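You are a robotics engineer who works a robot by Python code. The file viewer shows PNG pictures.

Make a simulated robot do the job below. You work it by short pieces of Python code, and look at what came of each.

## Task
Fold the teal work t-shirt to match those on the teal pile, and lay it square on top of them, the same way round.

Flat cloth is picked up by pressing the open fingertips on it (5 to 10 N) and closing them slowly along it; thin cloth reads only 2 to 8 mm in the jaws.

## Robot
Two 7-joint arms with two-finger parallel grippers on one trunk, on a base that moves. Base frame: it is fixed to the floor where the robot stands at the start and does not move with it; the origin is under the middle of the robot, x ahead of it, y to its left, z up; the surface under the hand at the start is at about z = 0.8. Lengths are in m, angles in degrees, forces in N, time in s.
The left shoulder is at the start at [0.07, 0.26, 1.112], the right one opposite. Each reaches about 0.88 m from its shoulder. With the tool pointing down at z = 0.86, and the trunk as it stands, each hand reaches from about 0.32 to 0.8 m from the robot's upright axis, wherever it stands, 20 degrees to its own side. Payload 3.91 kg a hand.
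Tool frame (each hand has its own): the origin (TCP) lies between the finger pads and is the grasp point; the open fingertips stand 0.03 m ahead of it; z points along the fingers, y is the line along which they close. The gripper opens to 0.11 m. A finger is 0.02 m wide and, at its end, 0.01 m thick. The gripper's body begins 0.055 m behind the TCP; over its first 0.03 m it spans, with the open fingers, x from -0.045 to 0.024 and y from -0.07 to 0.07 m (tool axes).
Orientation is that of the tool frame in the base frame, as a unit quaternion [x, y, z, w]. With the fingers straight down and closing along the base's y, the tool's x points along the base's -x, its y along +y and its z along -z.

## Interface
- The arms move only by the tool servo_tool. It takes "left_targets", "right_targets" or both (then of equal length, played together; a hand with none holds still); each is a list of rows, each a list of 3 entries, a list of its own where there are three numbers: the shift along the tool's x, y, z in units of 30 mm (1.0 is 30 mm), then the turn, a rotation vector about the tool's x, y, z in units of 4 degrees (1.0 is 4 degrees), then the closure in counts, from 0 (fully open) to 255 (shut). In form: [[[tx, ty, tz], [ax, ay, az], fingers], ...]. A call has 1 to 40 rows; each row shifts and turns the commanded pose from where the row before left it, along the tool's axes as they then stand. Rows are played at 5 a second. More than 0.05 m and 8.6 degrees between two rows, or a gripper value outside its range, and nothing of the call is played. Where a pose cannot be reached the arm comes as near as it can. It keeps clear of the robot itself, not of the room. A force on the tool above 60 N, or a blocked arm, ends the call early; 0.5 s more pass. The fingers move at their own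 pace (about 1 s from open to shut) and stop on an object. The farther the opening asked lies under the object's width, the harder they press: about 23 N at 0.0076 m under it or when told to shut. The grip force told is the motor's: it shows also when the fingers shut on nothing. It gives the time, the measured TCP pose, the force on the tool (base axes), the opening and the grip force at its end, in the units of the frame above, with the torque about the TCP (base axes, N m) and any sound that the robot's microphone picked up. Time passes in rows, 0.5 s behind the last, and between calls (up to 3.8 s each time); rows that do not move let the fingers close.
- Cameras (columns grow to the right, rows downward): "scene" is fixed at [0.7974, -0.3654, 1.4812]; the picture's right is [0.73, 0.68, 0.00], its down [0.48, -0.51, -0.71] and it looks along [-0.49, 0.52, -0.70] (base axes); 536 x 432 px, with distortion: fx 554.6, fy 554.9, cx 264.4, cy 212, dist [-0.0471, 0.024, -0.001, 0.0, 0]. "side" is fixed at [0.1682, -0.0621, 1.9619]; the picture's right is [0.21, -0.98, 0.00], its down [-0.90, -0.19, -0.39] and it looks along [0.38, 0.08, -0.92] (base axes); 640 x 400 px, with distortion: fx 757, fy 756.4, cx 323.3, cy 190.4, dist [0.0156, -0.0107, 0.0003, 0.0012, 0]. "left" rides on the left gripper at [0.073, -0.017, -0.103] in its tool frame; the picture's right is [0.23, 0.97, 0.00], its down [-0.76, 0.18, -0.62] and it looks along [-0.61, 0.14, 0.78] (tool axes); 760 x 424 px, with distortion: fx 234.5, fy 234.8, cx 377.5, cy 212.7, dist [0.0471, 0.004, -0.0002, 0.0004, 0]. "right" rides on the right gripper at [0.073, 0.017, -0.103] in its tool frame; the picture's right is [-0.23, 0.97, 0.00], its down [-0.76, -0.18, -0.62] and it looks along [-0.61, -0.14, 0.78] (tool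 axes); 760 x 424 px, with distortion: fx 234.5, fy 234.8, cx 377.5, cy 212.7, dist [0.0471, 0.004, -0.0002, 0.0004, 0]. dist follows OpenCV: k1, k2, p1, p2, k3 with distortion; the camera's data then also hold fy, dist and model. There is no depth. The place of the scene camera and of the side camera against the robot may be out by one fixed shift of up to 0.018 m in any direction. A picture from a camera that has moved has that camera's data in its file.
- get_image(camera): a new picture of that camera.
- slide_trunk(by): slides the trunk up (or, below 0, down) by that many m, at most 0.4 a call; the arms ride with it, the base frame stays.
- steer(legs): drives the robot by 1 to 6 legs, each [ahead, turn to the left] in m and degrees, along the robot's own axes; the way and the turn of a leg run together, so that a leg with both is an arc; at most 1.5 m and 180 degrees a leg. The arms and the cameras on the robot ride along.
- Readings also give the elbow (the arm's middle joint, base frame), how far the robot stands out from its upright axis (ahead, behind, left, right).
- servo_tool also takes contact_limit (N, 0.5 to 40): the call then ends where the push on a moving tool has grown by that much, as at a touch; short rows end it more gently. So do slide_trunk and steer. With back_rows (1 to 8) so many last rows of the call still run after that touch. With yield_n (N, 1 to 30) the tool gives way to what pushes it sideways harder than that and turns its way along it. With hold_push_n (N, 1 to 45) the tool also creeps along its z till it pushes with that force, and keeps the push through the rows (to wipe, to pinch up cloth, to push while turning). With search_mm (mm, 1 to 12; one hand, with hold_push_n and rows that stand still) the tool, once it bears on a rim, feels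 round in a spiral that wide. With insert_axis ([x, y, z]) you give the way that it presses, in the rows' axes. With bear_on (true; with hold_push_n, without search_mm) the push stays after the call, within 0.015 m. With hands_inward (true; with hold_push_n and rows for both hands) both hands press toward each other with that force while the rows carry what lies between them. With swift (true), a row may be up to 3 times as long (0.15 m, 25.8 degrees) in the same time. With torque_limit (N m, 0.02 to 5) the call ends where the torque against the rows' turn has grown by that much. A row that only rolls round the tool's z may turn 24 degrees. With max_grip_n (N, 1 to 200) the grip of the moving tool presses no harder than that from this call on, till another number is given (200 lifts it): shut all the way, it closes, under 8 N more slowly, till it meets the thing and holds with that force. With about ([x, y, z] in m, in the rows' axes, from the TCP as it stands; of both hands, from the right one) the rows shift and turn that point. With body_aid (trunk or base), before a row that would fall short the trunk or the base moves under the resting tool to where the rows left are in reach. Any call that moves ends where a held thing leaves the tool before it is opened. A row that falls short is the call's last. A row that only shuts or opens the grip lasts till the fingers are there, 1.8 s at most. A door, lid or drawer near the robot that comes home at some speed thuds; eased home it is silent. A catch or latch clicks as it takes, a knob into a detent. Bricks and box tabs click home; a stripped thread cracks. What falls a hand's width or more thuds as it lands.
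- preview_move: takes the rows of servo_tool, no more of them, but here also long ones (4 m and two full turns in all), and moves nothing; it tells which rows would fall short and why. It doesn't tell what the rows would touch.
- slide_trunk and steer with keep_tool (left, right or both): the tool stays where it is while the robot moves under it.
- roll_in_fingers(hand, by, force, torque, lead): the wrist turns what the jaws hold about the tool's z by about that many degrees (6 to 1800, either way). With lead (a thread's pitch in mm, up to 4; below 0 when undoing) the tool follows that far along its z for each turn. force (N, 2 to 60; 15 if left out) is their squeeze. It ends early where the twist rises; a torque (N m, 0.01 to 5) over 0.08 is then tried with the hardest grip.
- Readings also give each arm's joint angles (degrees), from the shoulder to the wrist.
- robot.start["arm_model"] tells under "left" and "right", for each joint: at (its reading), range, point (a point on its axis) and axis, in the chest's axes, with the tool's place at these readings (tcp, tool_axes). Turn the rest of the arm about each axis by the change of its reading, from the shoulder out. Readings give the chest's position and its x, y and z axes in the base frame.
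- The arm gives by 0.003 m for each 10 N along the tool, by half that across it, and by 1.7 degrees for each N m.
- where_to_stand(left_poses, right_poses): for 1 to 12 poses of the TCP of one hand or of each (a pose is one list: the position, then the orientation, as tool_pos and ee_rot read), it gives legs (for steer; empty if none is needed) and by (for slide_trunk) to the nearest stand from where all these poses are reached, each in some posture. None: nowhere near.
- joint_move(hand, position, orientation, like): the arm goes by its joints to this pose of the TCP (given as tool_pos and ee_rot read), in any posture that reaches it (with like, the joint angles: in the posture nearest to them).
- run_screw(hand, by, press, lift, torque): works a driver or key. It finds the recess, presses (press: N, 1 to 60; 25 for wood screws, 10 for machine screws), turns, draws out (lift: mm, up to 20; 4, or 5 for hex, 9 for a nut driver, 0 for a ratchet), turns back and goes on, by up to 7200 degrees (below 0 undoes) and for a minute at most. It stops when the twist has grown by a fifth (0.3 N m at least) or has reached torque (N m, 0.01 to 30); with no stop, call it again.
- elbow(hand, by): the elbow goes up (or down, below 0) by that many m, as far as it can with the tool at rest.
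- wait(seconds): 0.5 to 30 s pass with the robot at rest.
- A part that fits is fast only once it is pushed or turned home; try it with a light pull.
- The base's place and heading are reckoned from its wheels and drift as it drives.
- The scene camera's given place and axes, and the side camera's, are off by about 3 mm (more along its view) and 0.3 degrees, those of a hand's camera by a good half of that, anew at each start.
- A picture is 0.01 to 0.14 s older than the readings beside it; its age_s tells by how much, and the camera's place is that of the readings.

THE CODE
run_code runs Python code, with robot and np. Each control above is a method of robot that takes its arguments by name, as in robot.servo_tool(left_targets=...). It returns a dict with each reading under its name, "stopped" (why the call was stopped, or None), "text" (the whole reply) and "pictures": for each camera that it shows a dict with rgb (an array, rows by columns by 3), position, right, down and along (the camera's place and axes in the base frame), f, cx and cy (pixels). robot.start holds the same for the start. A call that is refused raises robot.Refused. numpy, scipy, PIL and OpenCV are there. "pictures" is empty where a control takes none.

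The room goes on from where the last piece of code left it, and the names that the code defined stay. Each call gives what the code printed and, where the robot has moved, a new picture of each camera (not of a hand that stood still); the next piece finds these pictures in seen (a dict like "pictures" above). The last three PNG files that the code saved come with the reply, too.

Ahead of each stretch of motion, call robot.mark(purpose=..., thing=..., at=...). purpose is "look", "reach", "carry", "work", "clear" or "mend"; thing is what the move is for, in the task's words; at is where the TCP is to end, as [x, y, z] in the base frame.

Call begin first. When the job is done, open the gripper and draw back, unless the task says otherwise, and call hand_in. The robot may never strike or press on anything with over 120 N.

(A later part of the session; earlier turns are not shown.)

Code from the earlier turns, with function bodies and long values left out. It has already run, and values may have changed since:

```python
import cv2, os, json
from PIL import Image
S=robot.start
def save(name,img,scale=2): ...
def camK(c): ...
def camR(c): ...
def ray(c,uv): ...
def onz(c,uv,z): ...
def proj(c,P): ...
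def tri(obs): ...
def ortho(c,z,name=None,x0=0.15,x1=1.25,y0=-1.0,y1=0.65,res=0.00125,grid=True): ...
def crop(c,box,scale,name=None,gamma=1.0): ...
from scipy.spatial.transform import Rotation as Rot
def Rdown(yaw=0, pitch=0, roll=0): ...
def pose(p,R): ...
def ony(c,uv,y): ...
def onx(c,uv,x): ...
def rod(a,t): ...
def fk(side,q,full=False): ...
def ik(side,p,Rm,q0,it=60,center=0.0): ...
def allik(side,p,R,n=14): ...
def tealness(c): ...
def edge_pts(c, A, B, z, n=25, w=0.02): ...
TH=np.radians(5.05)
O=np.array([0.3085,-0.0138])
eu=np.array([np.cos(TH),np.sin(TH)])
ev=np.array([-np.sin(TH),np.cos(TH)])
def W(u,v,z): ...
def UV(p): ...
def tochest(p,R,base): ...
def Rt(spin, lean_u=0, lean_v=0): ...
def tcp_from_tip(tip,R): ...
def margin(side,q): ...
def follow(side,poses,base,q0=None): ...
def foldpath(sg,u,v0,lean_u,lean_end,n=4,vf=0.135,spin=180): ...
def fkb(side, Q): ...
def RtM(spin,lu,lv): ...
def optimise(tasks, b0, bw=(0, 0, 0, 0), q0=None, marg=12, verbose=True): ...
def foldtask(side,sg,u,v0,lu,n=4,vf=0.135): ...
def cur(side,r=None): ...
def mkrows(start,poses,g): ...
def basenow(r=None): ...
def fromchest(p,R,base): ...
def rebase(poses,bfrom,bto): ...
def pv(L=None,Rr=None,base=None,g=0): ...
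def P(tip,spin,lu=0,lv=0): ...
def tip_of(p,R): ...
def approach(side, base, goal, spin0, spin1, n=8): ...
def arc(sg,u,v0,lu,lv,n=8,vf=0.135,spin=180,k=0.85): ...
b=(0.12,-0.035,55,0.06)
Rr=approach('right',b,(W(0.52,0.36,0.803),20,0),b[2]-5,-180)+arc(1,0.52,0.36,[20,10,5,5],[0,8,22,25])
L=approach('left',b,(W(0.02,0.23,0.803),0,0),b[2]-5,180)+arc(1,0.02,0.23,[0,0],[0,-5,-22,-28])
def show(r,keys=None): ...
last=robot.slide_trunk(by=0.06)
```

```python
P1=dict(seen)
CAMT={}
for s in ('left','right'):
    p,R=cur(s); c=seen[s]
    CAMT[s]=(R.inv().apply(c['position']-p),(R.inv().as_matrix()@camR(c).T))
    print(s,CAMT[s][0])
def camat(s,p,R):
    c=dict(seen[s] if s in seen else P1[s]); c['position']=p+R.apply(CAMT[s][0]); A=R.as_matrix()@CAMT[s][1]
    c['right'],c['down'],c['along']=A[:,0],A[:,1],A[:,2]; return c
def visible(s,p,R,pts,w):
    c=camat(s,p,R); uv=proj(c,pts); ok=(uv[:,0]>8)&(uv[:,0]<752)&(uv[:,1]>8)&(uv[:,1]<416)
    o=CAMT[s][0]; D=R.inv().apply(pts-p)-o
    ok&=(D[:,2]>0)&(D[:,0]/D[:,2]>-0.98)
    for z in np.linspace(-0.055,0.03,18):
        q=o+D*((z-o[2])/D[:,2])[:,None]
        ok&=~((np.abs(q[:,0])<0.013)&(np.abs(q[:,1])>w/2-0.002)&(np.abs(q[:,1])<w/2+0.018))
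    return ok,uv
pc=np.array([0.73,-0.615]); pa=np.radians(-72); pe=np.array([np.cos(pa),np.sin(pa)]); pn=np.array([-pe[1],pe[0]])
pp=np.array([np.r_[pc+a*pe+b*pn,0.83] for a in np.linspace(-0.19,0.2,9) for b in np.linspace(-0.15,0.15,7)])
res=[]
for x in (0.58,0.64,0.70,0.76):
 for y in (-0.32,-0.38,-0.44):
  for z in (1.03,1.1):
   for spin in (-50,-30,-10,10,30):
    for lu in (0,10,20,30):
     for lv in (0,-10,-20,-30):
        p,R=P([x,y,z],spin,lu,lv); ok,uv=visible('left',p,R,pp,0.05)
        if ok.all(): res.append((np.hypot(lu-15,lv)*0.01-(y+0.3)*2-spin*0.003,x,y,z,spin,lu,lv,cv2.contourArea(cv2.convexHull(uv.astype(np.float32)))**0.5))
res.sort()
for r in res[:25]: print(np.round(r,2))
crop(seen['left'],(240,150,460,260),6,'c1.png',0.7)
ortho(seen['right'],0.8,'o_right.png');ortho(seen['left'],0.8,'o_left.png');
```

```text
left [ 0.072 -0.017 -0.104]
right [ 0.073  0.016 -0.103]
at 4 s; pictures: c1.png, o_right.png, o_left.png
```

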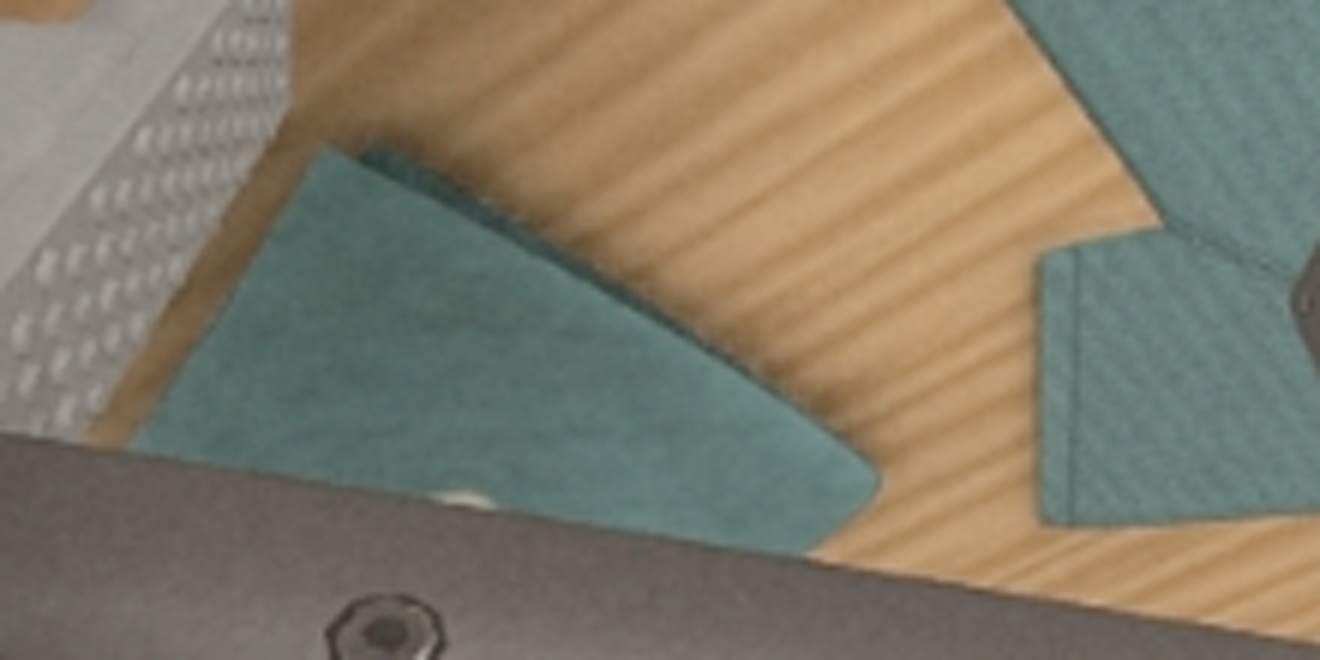

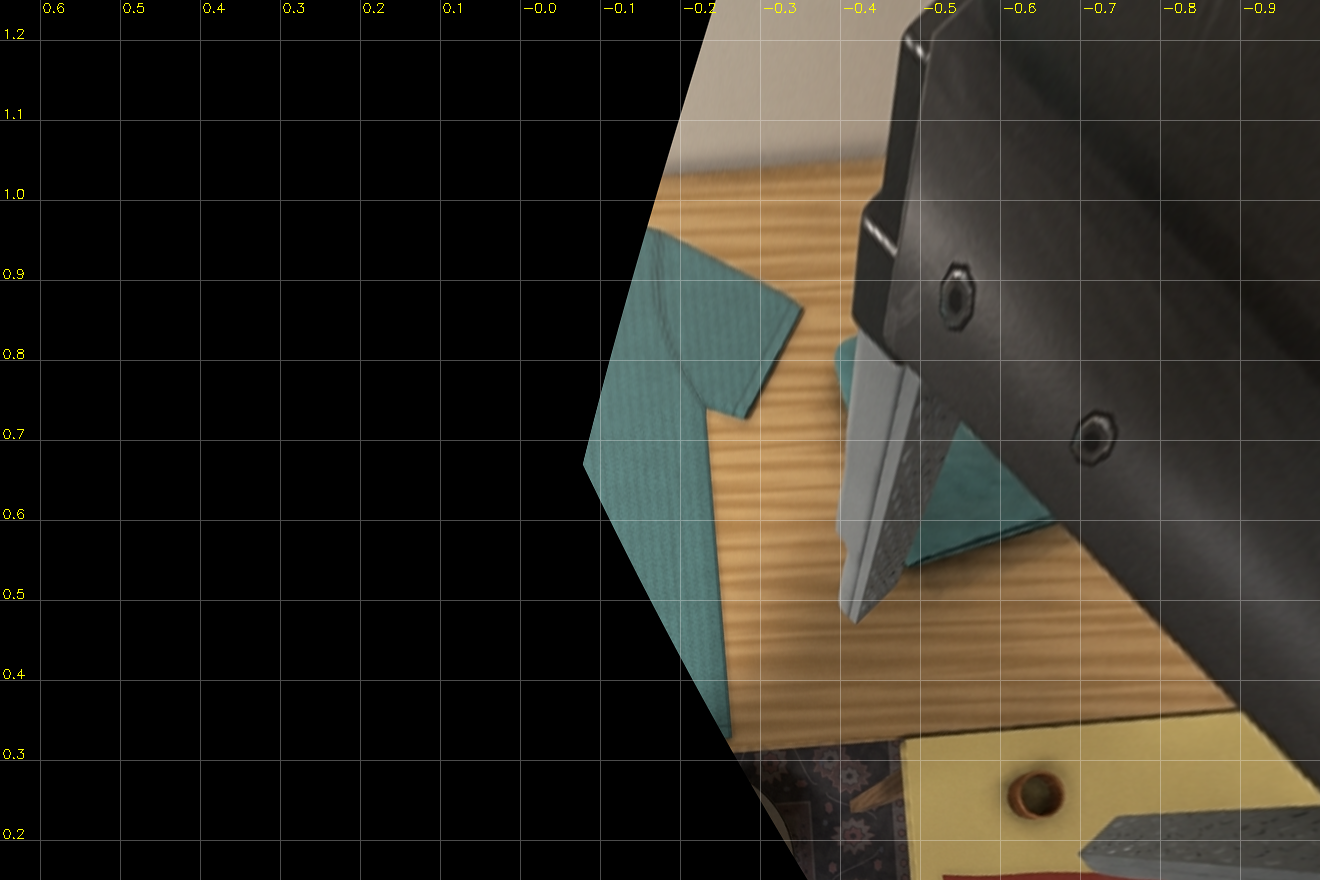

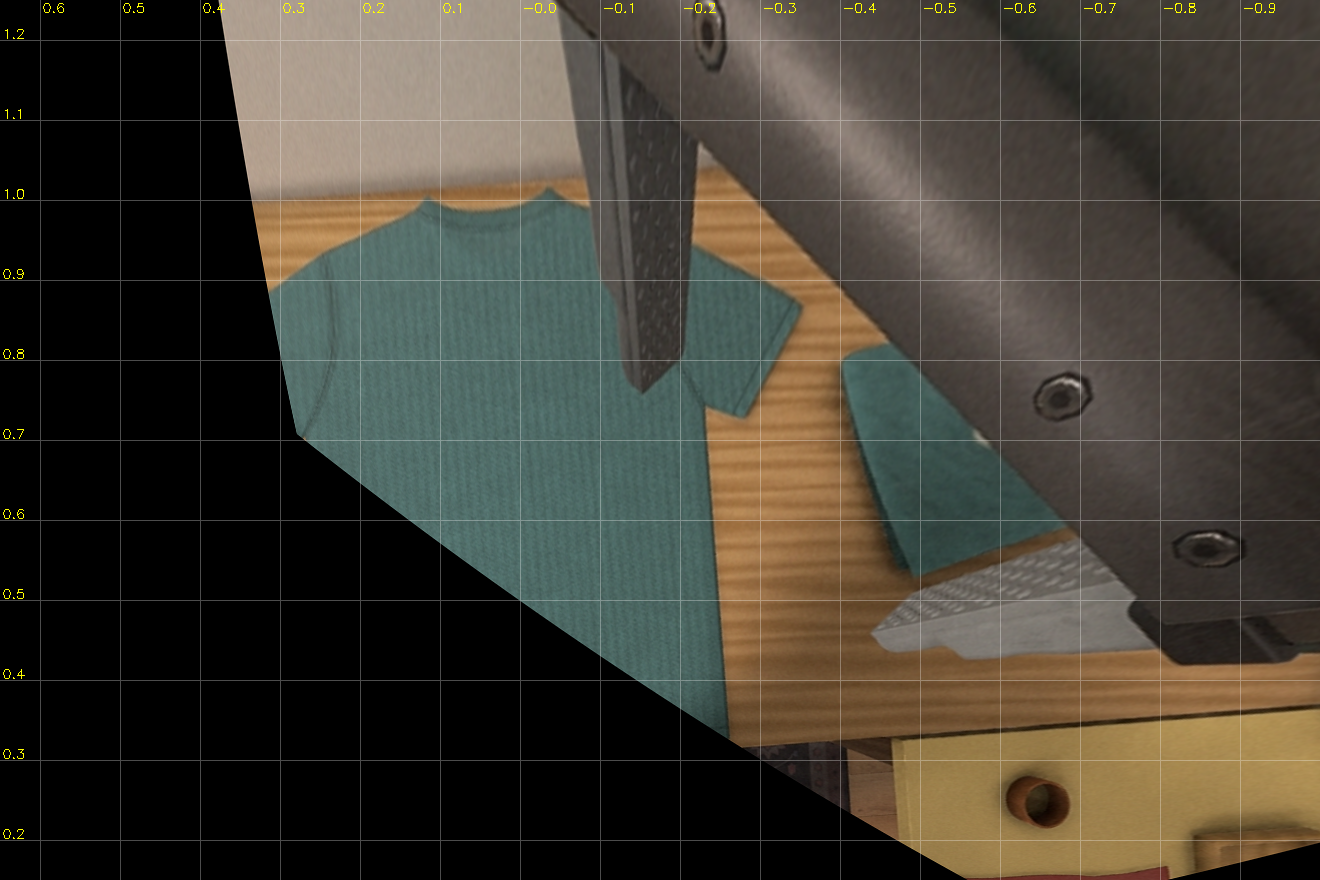

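```python
pp=np.array([np.r_[pc+a*pe+b*pn,0.82] for a in np.linspace(-0.18,0.18,9) for b in np.linspace(-0.14,0.14,7)])
res=[]
for w in (0.05,0.11):
 for x in (0.60,0.68,0.76):
  for y in (-0.32,-0.38,-0.44):
   for z in (1.05,1.12):
    for spin in (-50,-25,0,25,50):
     for lu in (0,12,24,36):
      for lv in (0,-12,-24,-36):
        p,R=P([x,y,z],spin,lu,lv); ok,uv=visible('left',p,R,pp,w)
        if ok.mean()>0.95: res.append((np.hypot(lu-15,lv)*0.01-(y+0.3)*2-spin*0.003+(1-ok.mean())*10,w,x,y,z,spin,lu,lv,ok.mean(),cv2.contourArea(cv2.convexHull(uv.astype(np.float32)))**0.5))
res.sort()
for r in res[:25]: print(np.round(r,2))
```

```text
[  0.5    0.11   0.6   -0.32   1.12 -25.     0.   -36.     1.   125.74]
[  0.55   0.11   0.6   -0.38   1.12   0.     0.   -36.     1.   140.01]
[  0.56   0.05   0.6   -0.32   1.12 -50.    36.     0.     0.98 181.54]
[  0.58   0.11   0.6   -0.32   1.05 -50.     0.   -36.     1.   121.29]
[  0.59   0.11   0.6   -0.32   1.12   0.     0.   -36.     0.98 133.42]
[  0.66   0.11   0.6   -0.32   1.05 -25.     0.   -36.     0.98 128.57]
[  0.67   0.11   0.6   -0.44   1.05   0.     0.   -36.     1.   159.87]
[  0.71   0.11   0.6   -0.32   1.05 -50.    12.   -36.     0.98 133.57]
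[  0.74   0.11   0.6   -0.32   1.12 -50.     0.   -36.     0.98 123.52]
[  0.75   0.11   0.6   -0.38   1.12 -50.     0.   -24.     0.98 133.25]
[  0.78   0.11   0.6   -0.38   1.05 -25.     0.   -36.     0.98 142.47]
[  0.8    0.11   0.6   -0.44   1.12 -25.     0.   -24.     0.98 148.69]
[  0.83   0.11   0.6   -0.44   1.12   0.     0.   -36.     0.98 147.57]
[  0.86   0.11   0.6   -0.38   1.12 -50.     0.   -36.     0.98 142.76]
[  0.87   0.11   0.6   -0.44   1.12 -50.     0.   -24.     0.98 151.37]
[  0.91   0.11   0.6   -0.44   1.12  25.     0.   -36.     0.97 149.51]
[  0.94   0.11   0.6   -0.38   1.12 -25.     0.   -36.     0.97 138.32]
[  0.95   0.11   0.6   -0.32   1.12 -50.     0.   -24.     0.95 118.9 ]
[  0.99   0.11   0.6   -0.38   1.12 -25.     0.   -24.     0.95 138.16]
[  1.02   0.11   0.6   -0.38   1.05 -50.     0.   -36.     0.97 141.26]
[  1.03   0.11   0.6   -0.38   1.05   0.     0.   -36.     0.95 150.88]
[  1.04   0.11   0.6   -0.44   1.12   0.     0.   -24.     0.95 154.  ]
[  1.06   0.11   0.68  -0.32   1.05 -50.     0.   -36.     0.95 144.37]
[  1.1    0.11   0.6   -0.44   1.12 -50.     0.   -12.     0.95 143.16]
[  1.15   0.11   0.6   -0.38   1.05 -50.    12.   -36.     0.95 154.59]
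at 4 s; pictures: none, as the robot has not moved
```

```python
from scipy.interpolate import PchipInterpolator, CubicSpline
def state(side,spin_near,r=None):
    p,R=cur(side,r); e=(Rot.from_euler('z',-TH)*R*Rot.from_quat([0,1,0,0]).inv()).as_euler('zyx',degrees=True)
    sp=e[0]+360*np.round((spin_near-e[0])/360)
    return np.r_[tip_of(p,R),sp,-e[1],e[2]]
def S2P(s): return P(s[:3],s[3],s[4],s[5])
def ease(n,a=0.25):
    t=(np.arange(n)+0.5)/n; v=np.minimum(1,np.minimum(t,1-t)/a*0.8+0.2); s=np.cumsum(v); return s/s[-1]
def spline(wps,ts=None):
    wps=np.array(wps,float)
    if ts is None:
        d=np.maximum(np.linalg.norm(np.diff(wps[:,:3],axis=0),axis=1)/0.05,np.linalg.norm(np.diff(wps[:,3:],axis=0),axis=1)/8.6)+1e-3
        ts=np.r_[0,np.cumsum(d)]/d.sum()
    return PchipInterpolator(ts,wps,axis=0)
def plan(paths,vmax=0.045,amax=8.2,nmin=2,a=0.25):
    # paths: side -> function t in[0,1] -> state; returns side -> poses
    for n in range(nmin,200):
        ts=ease(n,a); out={}; ok=True
        for s,f in paths.items():
            ps=[S2P(f(t)) for t in ts]; rows=mkrows(S2P(f(0)),ps,0)
            if max(np.linalg.norm(r[0]) for r in rows)*0.03>vmax or max(np.linalg.norm(r[1]) for r in rows)*4>amax: ok=False;break
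            out[s]=ps
        if ok: return out
def wid2cnt(w): return float(np.clip(255*(1-w/0.11),0,255))
G={'left':0,'right':0}
def brief(r):
    print('t',r['t'],'stopped:',r['stopped'])
    for s in ('left','right'):
        p,R=cur(s,r); print(' ',s,'tip',tip_of(p,R),'uv',UV(tip_of(p,R)),'F',r[s+'_force'],'w',r[s+'_gripper_width'],'gf',r[s+'_finger_force'],'q',r[s+'_joint angles'])
    known=('t','left_','right_','trunk travel','robot x','stands out','chest')
    for l in r['text'].split('\n'):
        if not l.startswith(known) or l.startswith('th') or l.startswith('to'): print('  >',l)
    print('  base',np.array(basenow(r)))
def run(ps,g=None,check=True,**kw):
    global last
    g=g or {}; args={}
    for s,p in ps.items():
        gi=g.get(s,G[s]); args[s+'_targets']=mkrows(cur(s),p,gi)
    if check:
        t=robot.preview_move(**args)['text']
        if 'every row is in reach' not in t: print('NOT RUN:',t); return None
    last=robot.servo_tool(**args,**kw)
    for s in ps: G[s]=args[s+'_targets'][-1][2]
    brief(last); return last
sL=state('left',-50); sR=state('right',-50); print(sL,sR)
ps=plan({'left':spline([sL,[0.62,-0.38,1.11,-10,5,-35]]),'right':spline([sR,[0.31,-0.32,1.03,-105,0,0]])})
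print(len(ps['left']))
robot.mark(purpose='look',thing='teal pile',at=list(ps['left'][-1][0]))
run(ps)
```

```text
[  0.469  -0.216   1.158 -51.357  -0.101   0.054] [  0.249  -0.413   1.148 -51.101  -0.101   0.054]
9
t 7.0 stopped: None
  left tip [ 0.62 -0.38  1.11] uv [ 0.279 -0.392] F [0.2, -0.3, 0.0] w 0.11 gf 0.1 q [137.1, 27.4, -125.0, 114.2, -42.6, 3.6, -138.7]
  right tip [ 0.31  -0.32   1.031] uv [-0.026 -0.305] F [-0.2, -0.3, -0.1] w 0.11 gf 0.0 q [140.1, 3.9, -112.4, 132.5, -42.8, 25.7, -86.7]
  > left joints allow a turn about the tool's z of: [30.0, -310.0]
  > right joints allow a turn about the tool's z of: [250.0, -80.0]
  base [  0.12   -0.05  -46.179   0.06 ]
at 7 s; pictures: scene, right, left, side
```

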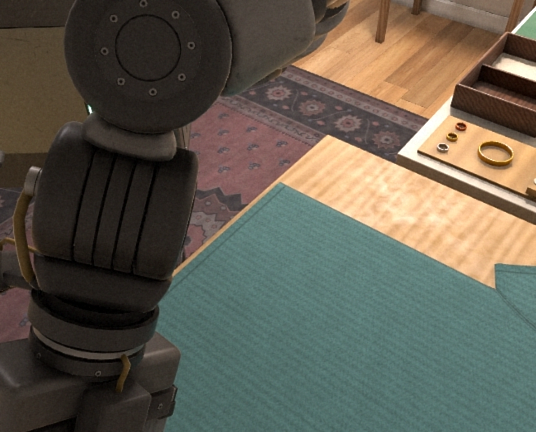

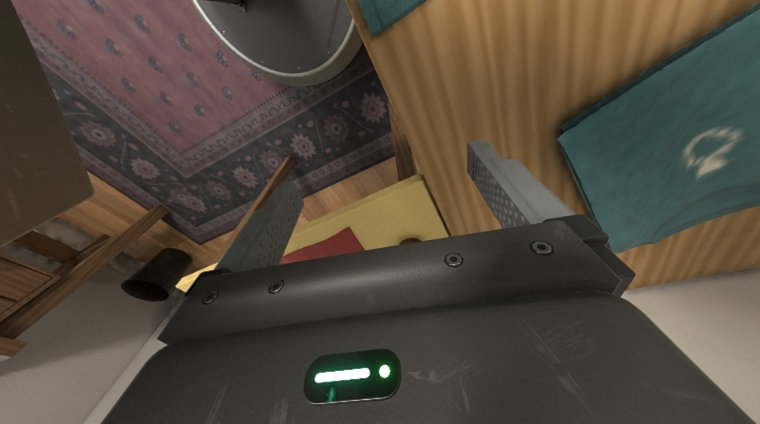

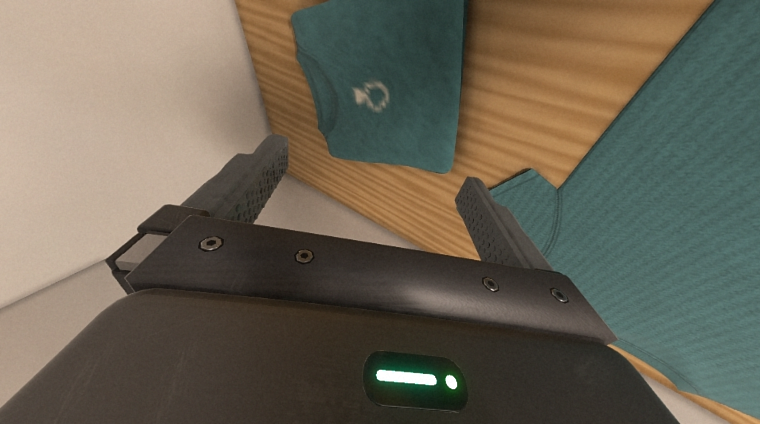

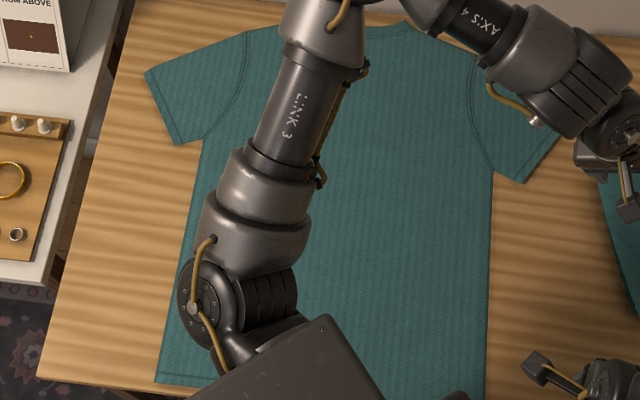

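```python
P2=dict(seen)
crop(P2['left'],(270,0,490,190),5,'c1.png',0.7)
crop(P2['right'],(540,0,760,270),4,'c2.png',0.7)
a=ortho(P2['left'],0.825,None,0.48,1.0,-0.92,-0.32,0.0008); b=ortho(P2['right'],0.825,None,0.48,1.0,-0.92,-0.32,0.0008)
Image.fromarray((255*(np.hstack([a,b])/255.)**0.7).astype(np.uint8)).save('c3.png')
def ncc_height(c1,c2,ctr,half,zs):
    out=[]
    for z in zs:
        A=ortho(c1,z,None,ctr[0]-half,ctr[0]+half,ctr[1]-half,ctr[1]+half,0.001,False).astype(np.float32).mean(2)
        B=ortho(c2,z,None,ctr[0]-half-0.02,ctr[0]+half+0.02,ctr[1]-half-0.02,ctr[1]+half+0.02,0.001,False).astype(np.float32).mean(2)
        m=cv2.matchTemplate(B,A,cv2.TM_CCOEFF_NORMED); _,mx,_,loc=cv2.minMaxLoc(m); out.append((round(z,3),round(mx,2),20-loc[1],20-loc[0]))
    return out
print(ncc_height(P2['left'],P2['right'],onz(P2['left'],(371,95),0.825),0.05,np.arange(0.805,0.85,0.005)))
```

```text
[(np.float64(0.805), 0.83, 13, -2), (np.float64(0.81), 0.81, 10, -1), (np.float64(0.815), 0.78, 7, 1), (np.float64(0.82), 0.76, 4, 2), (np.float64(0.825), 0.73, 1, 4), (np.float64(0.83), 0.71, -3, 5), (np.float64(0.835), 0.69, -6, 7), (np.float64(0.84), 0.67, -9, 8), (np.float64(0.845), 0.65, -12, 10)]
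at 7 s; pictures: c1.png, c2.png, c3.png
```

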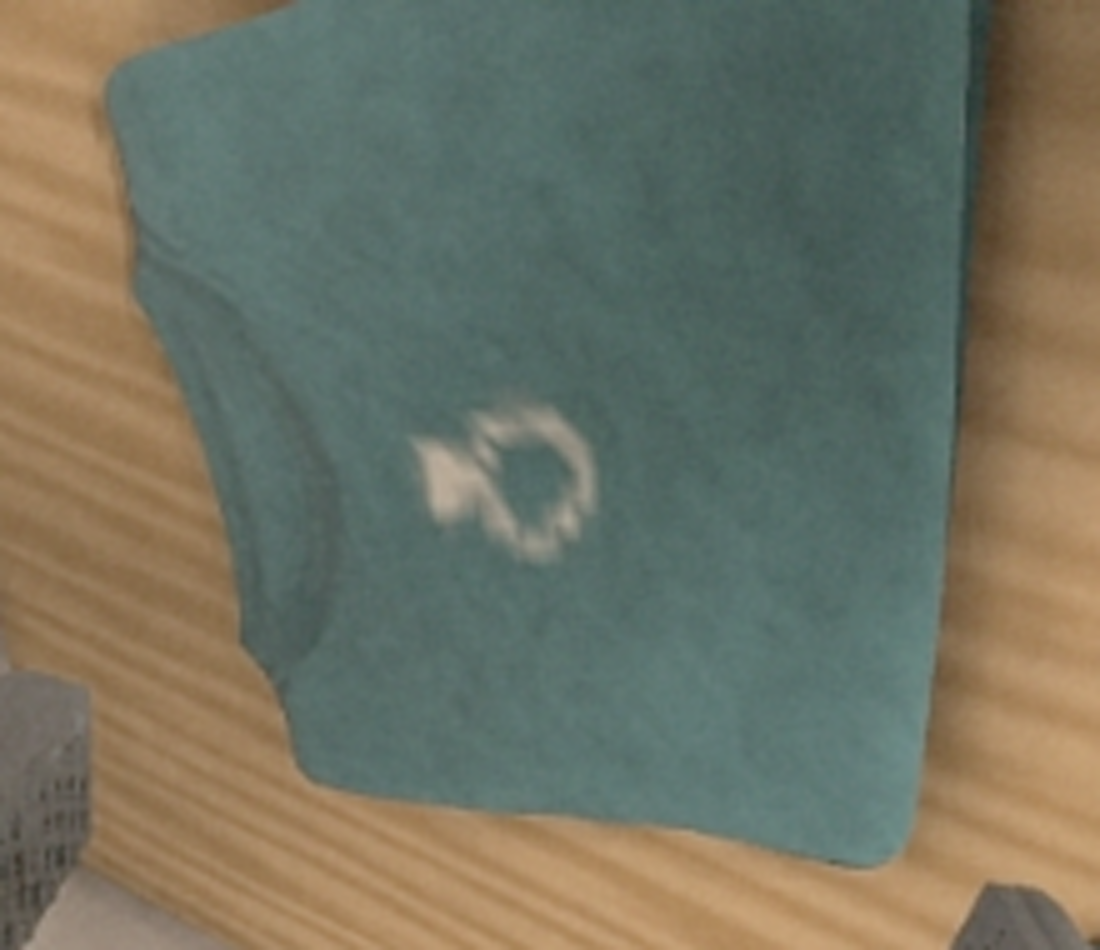

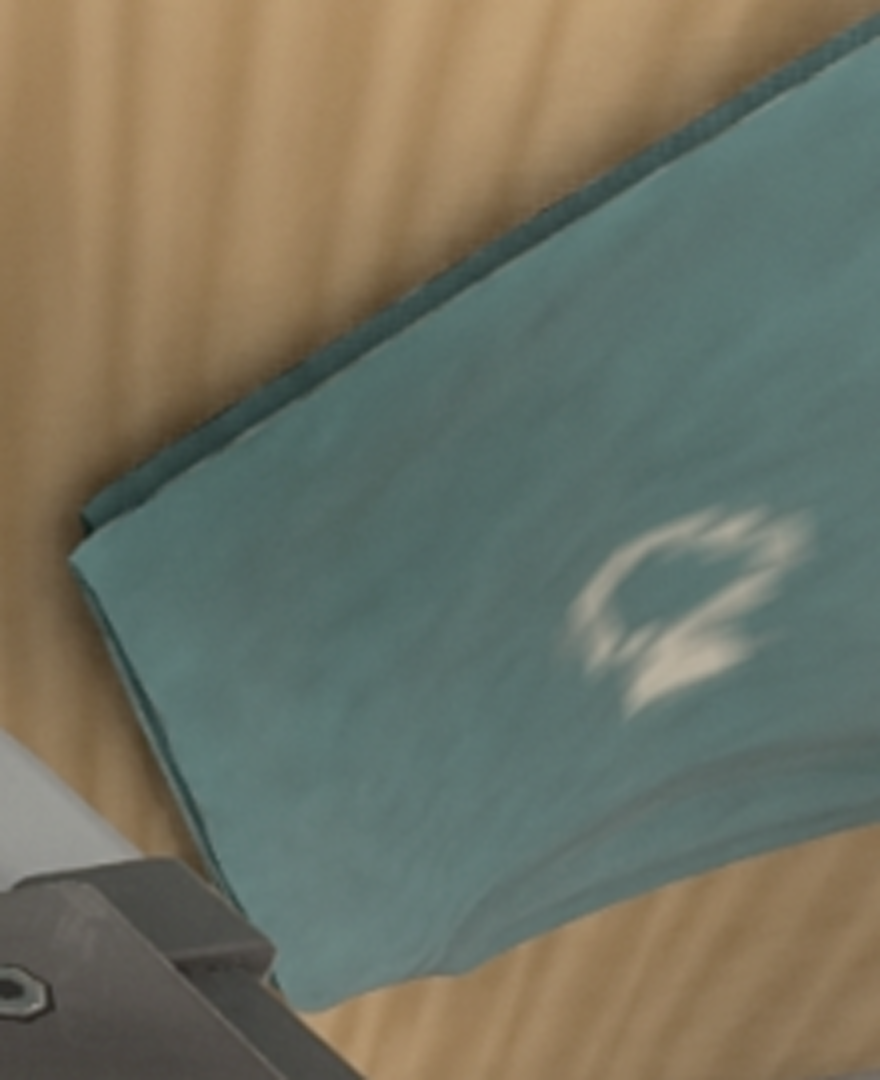

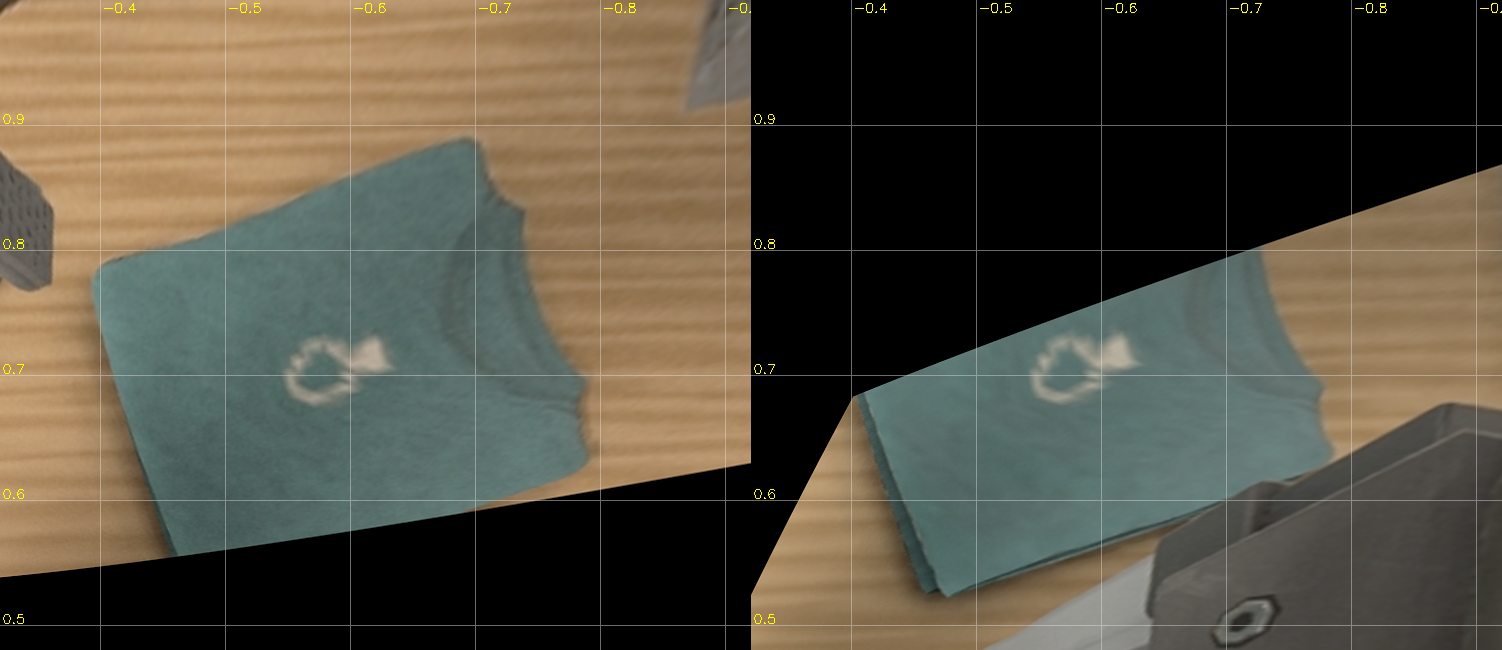

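```python
def fitline(c,a,b,z=0.8,w=0.015):
    e=edge_pts(c,W(*a,0)[:2],W(*b,0)[:2],z,w=w)
    if len(e)<4: return None
    return np.array([UV(onz(c,uv,z)) for uv in e])
for nm,PP in (('P1',P1),('P2',P2)):
  for s in ('left','right'):
    q=fitline(PP[s],(0.02,-0.2485),(0.39,-0.2485))
    if q is not None: pf=np.polyfit(q[:,0],q[:,1],1); print(nm,s,len(q),q[:,0].min().round(2),q[:,0].max().round(2),'v at u=0,.4',np.polyval(pf,[0,0.4]))
print('hemR',UV(onz(P2['right'],(374,38.5),0.8)))
print('sleeve',[UV(onz(P1['left'],uv,0.8)) for uv in [(413.3,192.5),(413.2,237.3),(434,187.5)]],[UV(onz(P1['right'],uv,0.8)) for uv in [(611,145),(613.5,199),(644,127)]])
print('neck',[UV(onz(P1['left'],uv,0.8)) for uv in [(545,224),(618,195)]])
a=ortho(P2['right'],0.8,None,0.25,0.5,-0.4,-0.15,0.0004); b=ortho(P1['left'],0.8,None,0.68,0.93,-0.4,-0.15,0.0004)
Image.fromarray(np.hstack([a,b])).save('c3.png')
```

```text
P1 left 25 0.02 0.39 v at u=0,.4 [-0.249 -0.253]
P1 right 24 0.04 0.39 v at u=0,.4 [-0.252 -0.255]
P2 left 13 0.21 0.39 v at u=0,.4 [-0.25  -0.256]
hemR [-0.003 -0.252]
sleeve [array([ 0.396, -0.302]), array([ 0.528, -0.387]), array([ 0.415, -0.254])] [array([ 0.392, -0.303]), array([ 0.529, -0.387]), array([ 0.411, -0.256])]
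neck [array([ 0.704, -0.079]), array([0.708, 0.077])]
at 7 s; pictures: c3.png
```

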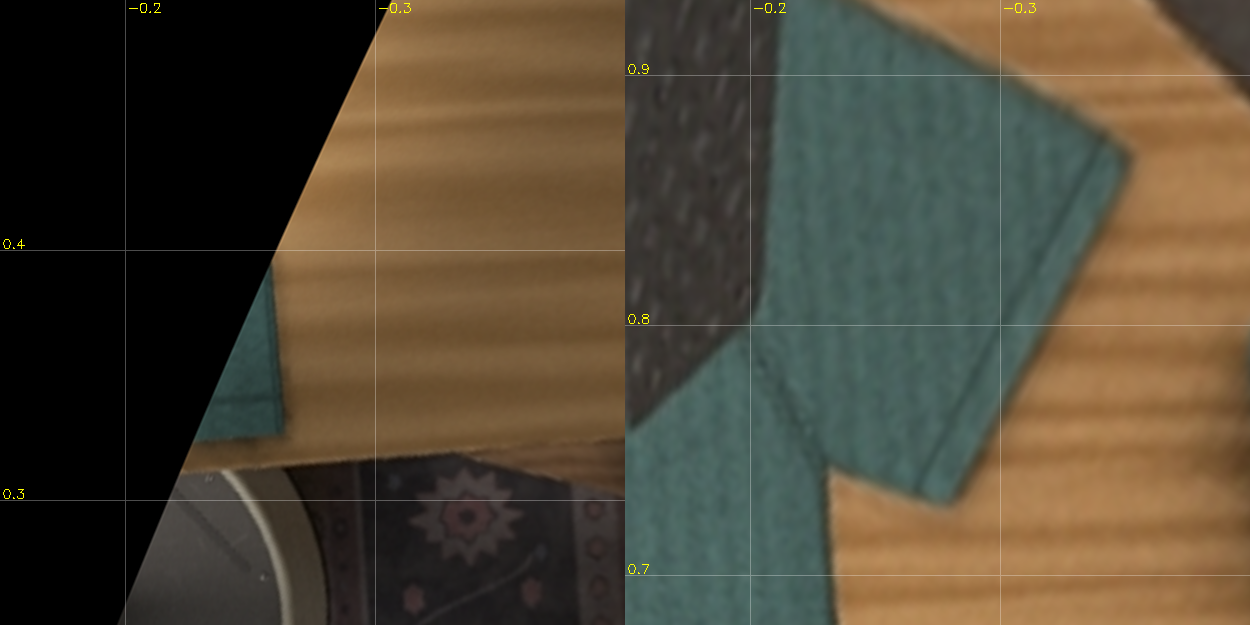

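```python
O0=O.copy(); O=O0-0.0035*ev-0.001*eu
PILE=dict(FL=np.array([0.79,-0.393]),NL=np.array([0.523,-0.475]),NR=np.array([0.628,-0.792]),FR=np.array([0.892,-0.702]))
sL=state('left',-10); sR=state('right',-105)
gL=np.r_[W(0.529,-0.340,0.825),180,10,0]; gR=np.r_[W(0.02,-0.211,0.825),-180,0,0]
ps=plan({'left':spline([sL,np.r_[W(0.47,-0.345,0.95),125,10,-8],gL]),'right':spline([sR,np.r_[W(0.015,-0.225,0.91),-160,0,0],gR])})
n=len(ps['left']); print(n)
gg=list(np.minimum(1,np.arange(1,n+1)/8)*wid2cnt(0.05))
robot.mark(purpose='reach',thing='teal work t-shirt, right sleeve and hem corner',at=list(ps['left'][-1][0]))
run(ps,{'left':gg,'right':gg})
```

```text
29
t 14.2 stopped: None
  left tip [ 0.863 -0.31   0.824] uv [ 0.528 -0.34 ] F [-0.1, 0.1, -0.1] w 0.0496 gf 0.0 q [92.3, 17.3, -123.0, 42.0, -66.7, 15.0, -9.3]
  right tip [ 0.347 -0.226  0.824] uv [ 0.021 -0.211] F [0.0, -0.3, 0.2] w 0.0503 gf 0.0 q [101.1, -18.0, -112.7, 120.4, -62.0, -3.5, -6.3]
  > left joints allow a turn about the tool's z of: [180.0, -210.0]
  > right joints allow a turn about the tool's z of: [180.0, -160.0]
  base [  0.12   -0.05  -46.179   0.059]
at 14 s; pictures: scene, right, left, side
```

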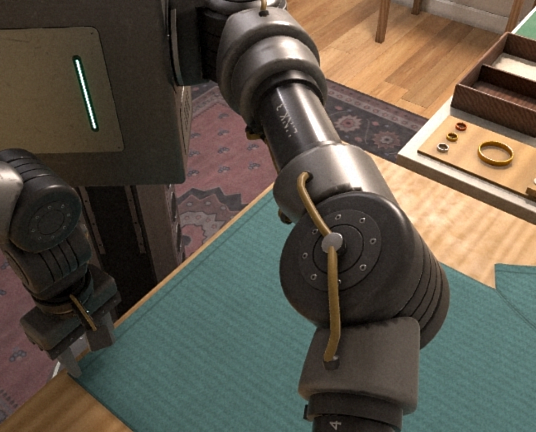

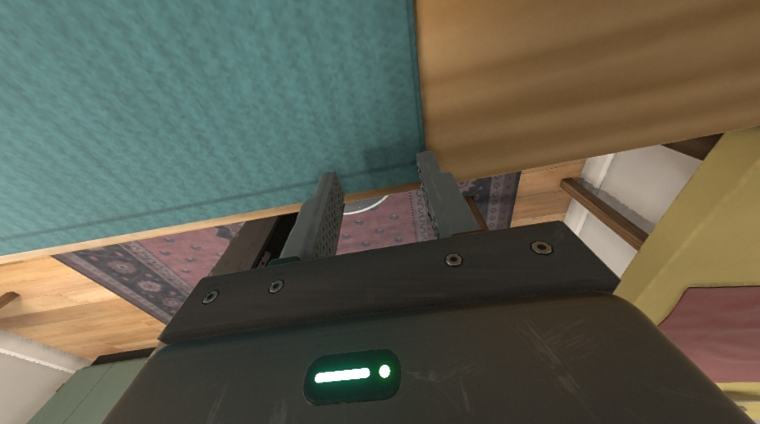

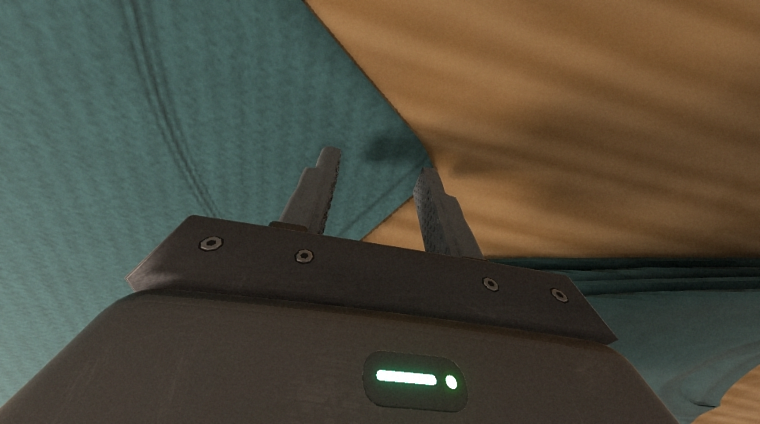

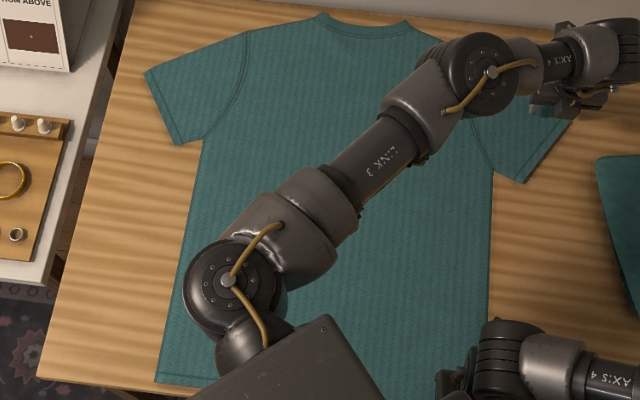

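```python
def foot(side,c=None,z=0.8,w=None,st=None):
    c=c or seen[side]; p,R=cur(side) if st is None else S2P(st); w=w or last[side+'_gripper_width']; im=cv2.resize(c['rgb'],None,fx=3,fy=3,interpolation=cv2.INTER_CUBIC)
    for sg in (-1,1):
        q=np.array([p+R.apply([x,sg*y,0.03]) for x,y in [(-.01,w/2),(.01,w/2),(.01,w/2+.01),(-.01,w/2+.01)]]); q[:,2]=z
        cv2.polylines(im,[np.round(proj(c,q)*3+1).astype(np.int32)],True,(255,255,0),1)
    return im
a=foot('left')[240:800,750:1550]; b=foot('right')[240:800,750:1550]
Image.fromarray((255*(np.hstack([a,b])/255.)**0.7).astype(np.uint8)).save('c1.png')
crop(seen['left'],(480,230,760,424),5,'c2.png',0.55)
print(UV(onz(seen['left'],(432,160),0.8)),UV(onz(seen['right'],(415,20),0.8)),UV(onz(seen['right'],(424,140),0.8)))
def flap(sg,u,v0,vf,lu,lv,spin,z0=0.803,z1=0.815,k=0.8,extra=0.0):
    r=v0-vf
    def f(t):
        return np.r_[W(u,sg*(vf+r*np.cos(np.pi*t)-extra*t**2),z0+(z1-z0)*t+k*r*np.sin(np.pi*t)),spin,np.interp(t,np.linspace(0,1,len(lu)),lu),np.interp(t,np.linspace(0,1,len(lv)),lv)]
    return f
ps=plan({'left':flap(-1,0.529,0.315,0.136,[10,8,5,5],[0,-8,-20,-28],180),'right':flap(-1,0.02,0.186,0.136,[0,0],[0,3,8,12],-180)})
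print(len(ps['left']),pv(ps['left'],ps['right']))
```

```text
[ 0.539 -0.38 ] [ 0.089 -0.246] [ 0.026 -0.245]
17 every row is in reach
at 14 s; pictures: scene, side, c1.png, c2.png
```

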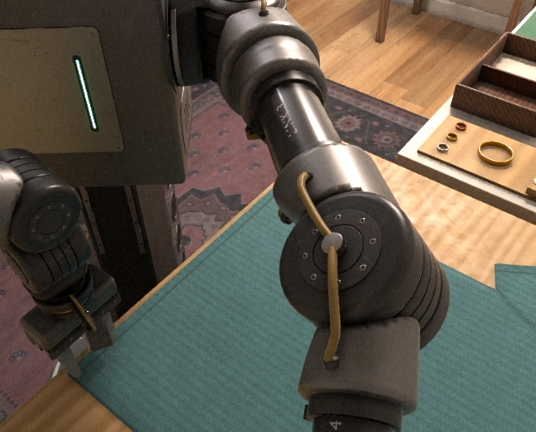

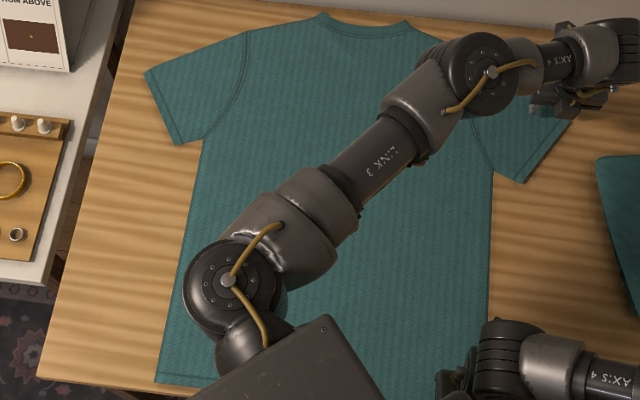

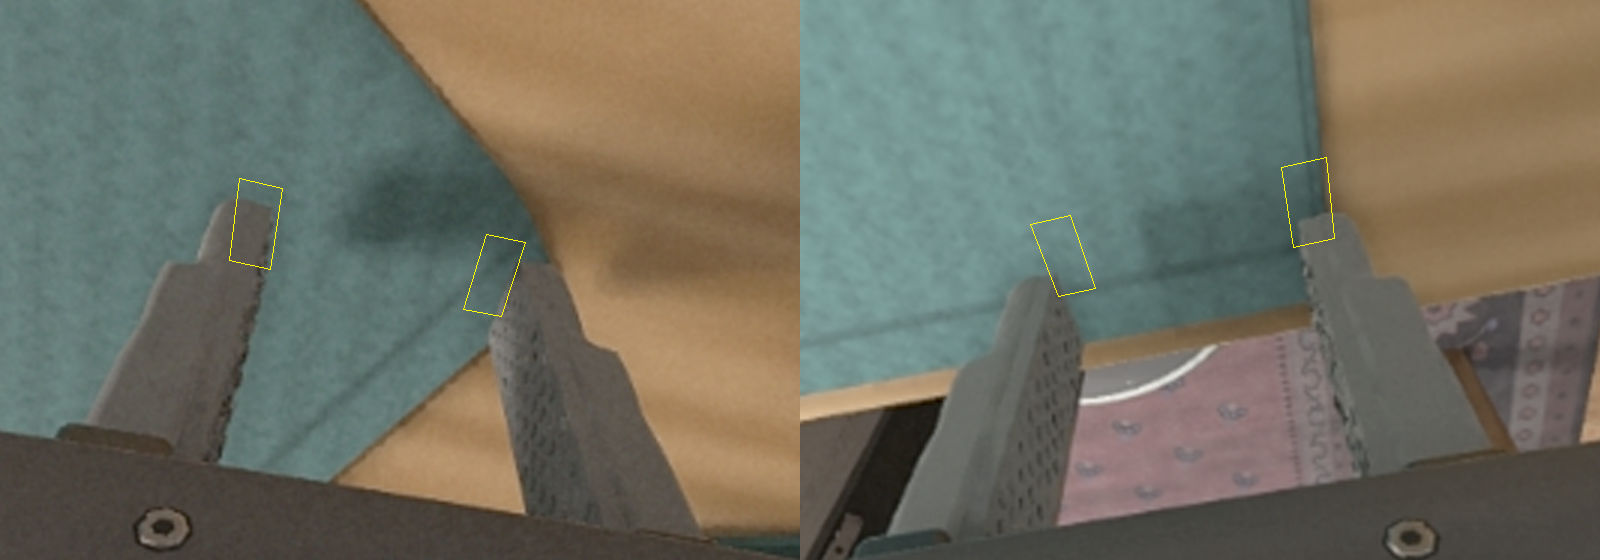

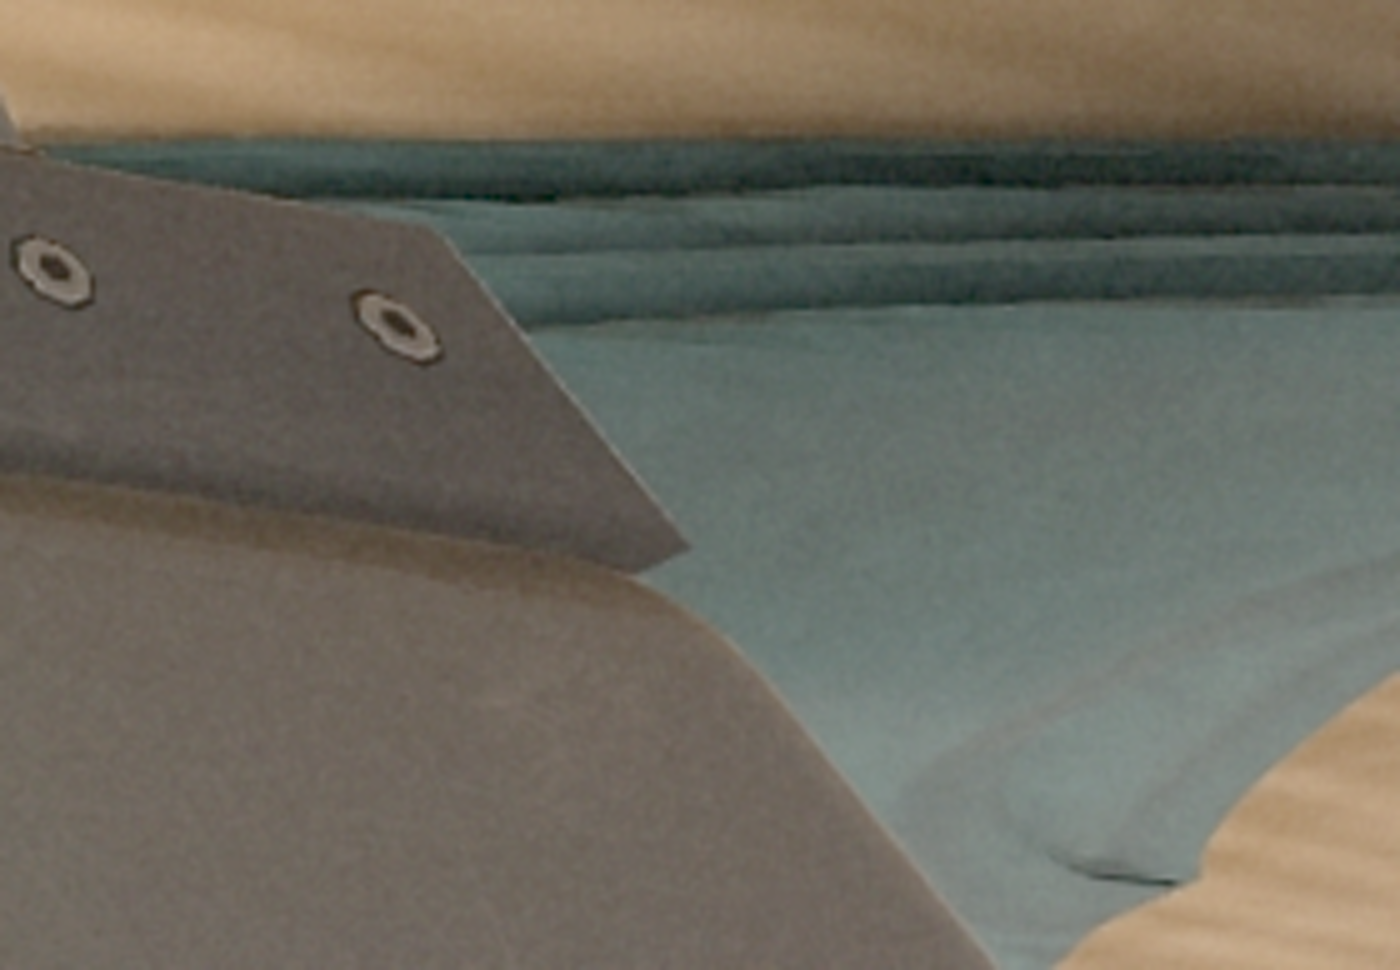

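```python
sL=state('left',180); sR=state('right',-180)
gL=np.r_[W(0.532,-0.339,0.790),180,10,0]; gR=np.r_[W(0.021,-0.206,0.790),-180,0,0]
def line(s0,s1,n,xy_first=True):
    out=[]
    for t in np.arange(1,n+1)/n:
        s=s0+(s1-s0)*(min(1,2.5*t) if xy_first else t); s[2]=s0[2]+(s1[2]-s0[2])*t; out.append(S2P(s))
    return out
robot.mark(purpose='reach',thing='teal work t-shirt, right sleeve and hem corner',at=list(S2P(np.r_[W(0.532,-0.339,0.80),180,10,0])[0]))
run({'left':line(sL,gL,9),'right':line(sR,gR,9)},contact_limit=3)
```

```text
t 16.2 stopped: stopped in row 8 (left hand): the force on the tool changed by as much as was asked; the commanded pose now lies on the row's line, as far along as the tool got
  left tip [ 0.867 -0.308  0.804] uv [ 0.531 -0.339] F [0.3, -0.2, 1.1] w 0.0496 gf 0.0 q [89.5, 15.4, -124.6, 36.8, -65.3, 17.2, -10.8]
  right tip [ 0.346 -0.221  0.803] uv [ 0.02  -0.206] F [0.1, -0.8, 1.7] w 0.0502 gf 0.0 q [95.5, -18.4, -113.0, 118.6, -65.8, -7.1, -6.7]
  > left joints allow a turn about the tool's z of: [180.0, -220.0]
  > right joints allow a turn about the tool's z of: [180.0, -160.0]
  > stopped in row 8 (left hand): the force on the tool changed by as much as was asked; the commanded pose now lies on the row's line, as far along as the tool got
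  base [  0.12   -0.049 -46.179   0.06 ]
at 16 s; pictures: scene, right, left, side
```

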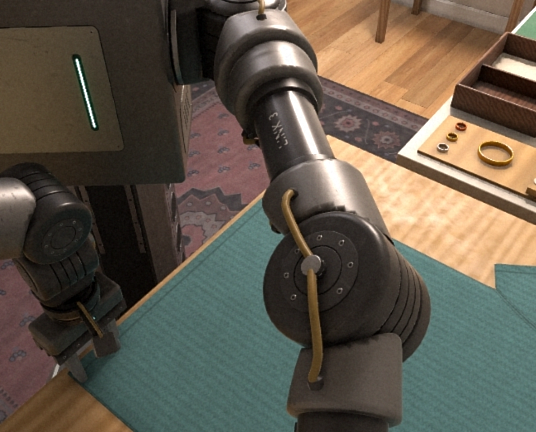

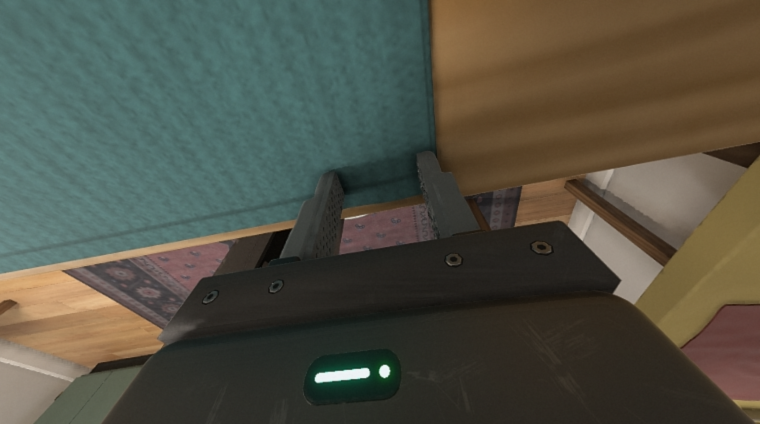

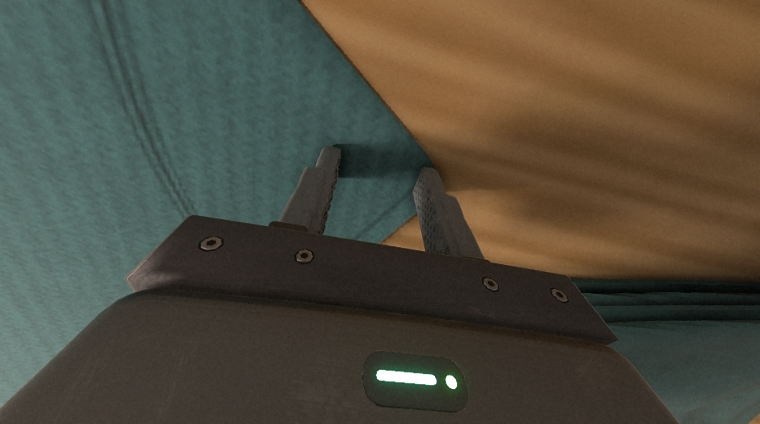

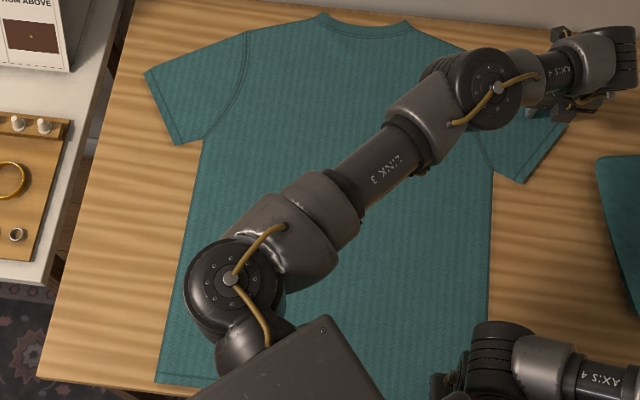

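```python
def pinch(dirs,force=7,nset=4,nclose=10,frac=0.5):
    ps={};g={}
    for s,d in dirs.items():
        p,R=cur(s); w=0.11*(1-G[s]/255); d=np.r_[d,0]
        ws=[w]*nset+list(np.linspace(w,0,nclose+1)[1:])+[0,0]
        ps[s]=[(p+d*frac*(w-max(x,0.004)),R) for x in ws]; g[s]=[wid2cnt(x) for x in ws]
    return run(ps,g,hold_push_n=force)
robot.mark(purpose='work',thing='teal work t-shirt, pinch the right side',at=list(cur('left')[0]+np.r_[ev*0.023,0]))
pinch({'left':ev,'right':ev})
def zooms(name='c1.png',gam=0.65):
    ims=[crop(seen[s],(230,60,530,270),3,None,gam) for s in ('left','right') if s in seen]
    Image.fromarray(np.hstack(ims)).save(name)
```

```text
t 24.5 stopped: None
  left tip [ 0.866 -0.286  0.804] uv [ 0.532 -0.317] F [0.2, -2.4, 8.7] w 0.0049 gf 2.6 q [90.8, 21.3, -121.4, 46.6, -65.3, 11.7, -8.3]
  right tip [ 0.344 -0.198  0.803] uv [ 0.02  -0.184] F [1.2, -1.2, 6.1] w 0.0049 gf 5.4 q [95.0, -21.8, -112.2, 117.7, -66.7, -7.0, -4.0]
  > left joints allow a turn about the tool's z of: [180.0, -210.0]
  > right joints allow a turn about the tool's z of: [170.0, -160.0]
  base [  0.119  -0.05  -46.179   0.06 ]
at 25 s; pictures: scene, right, left, side
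```

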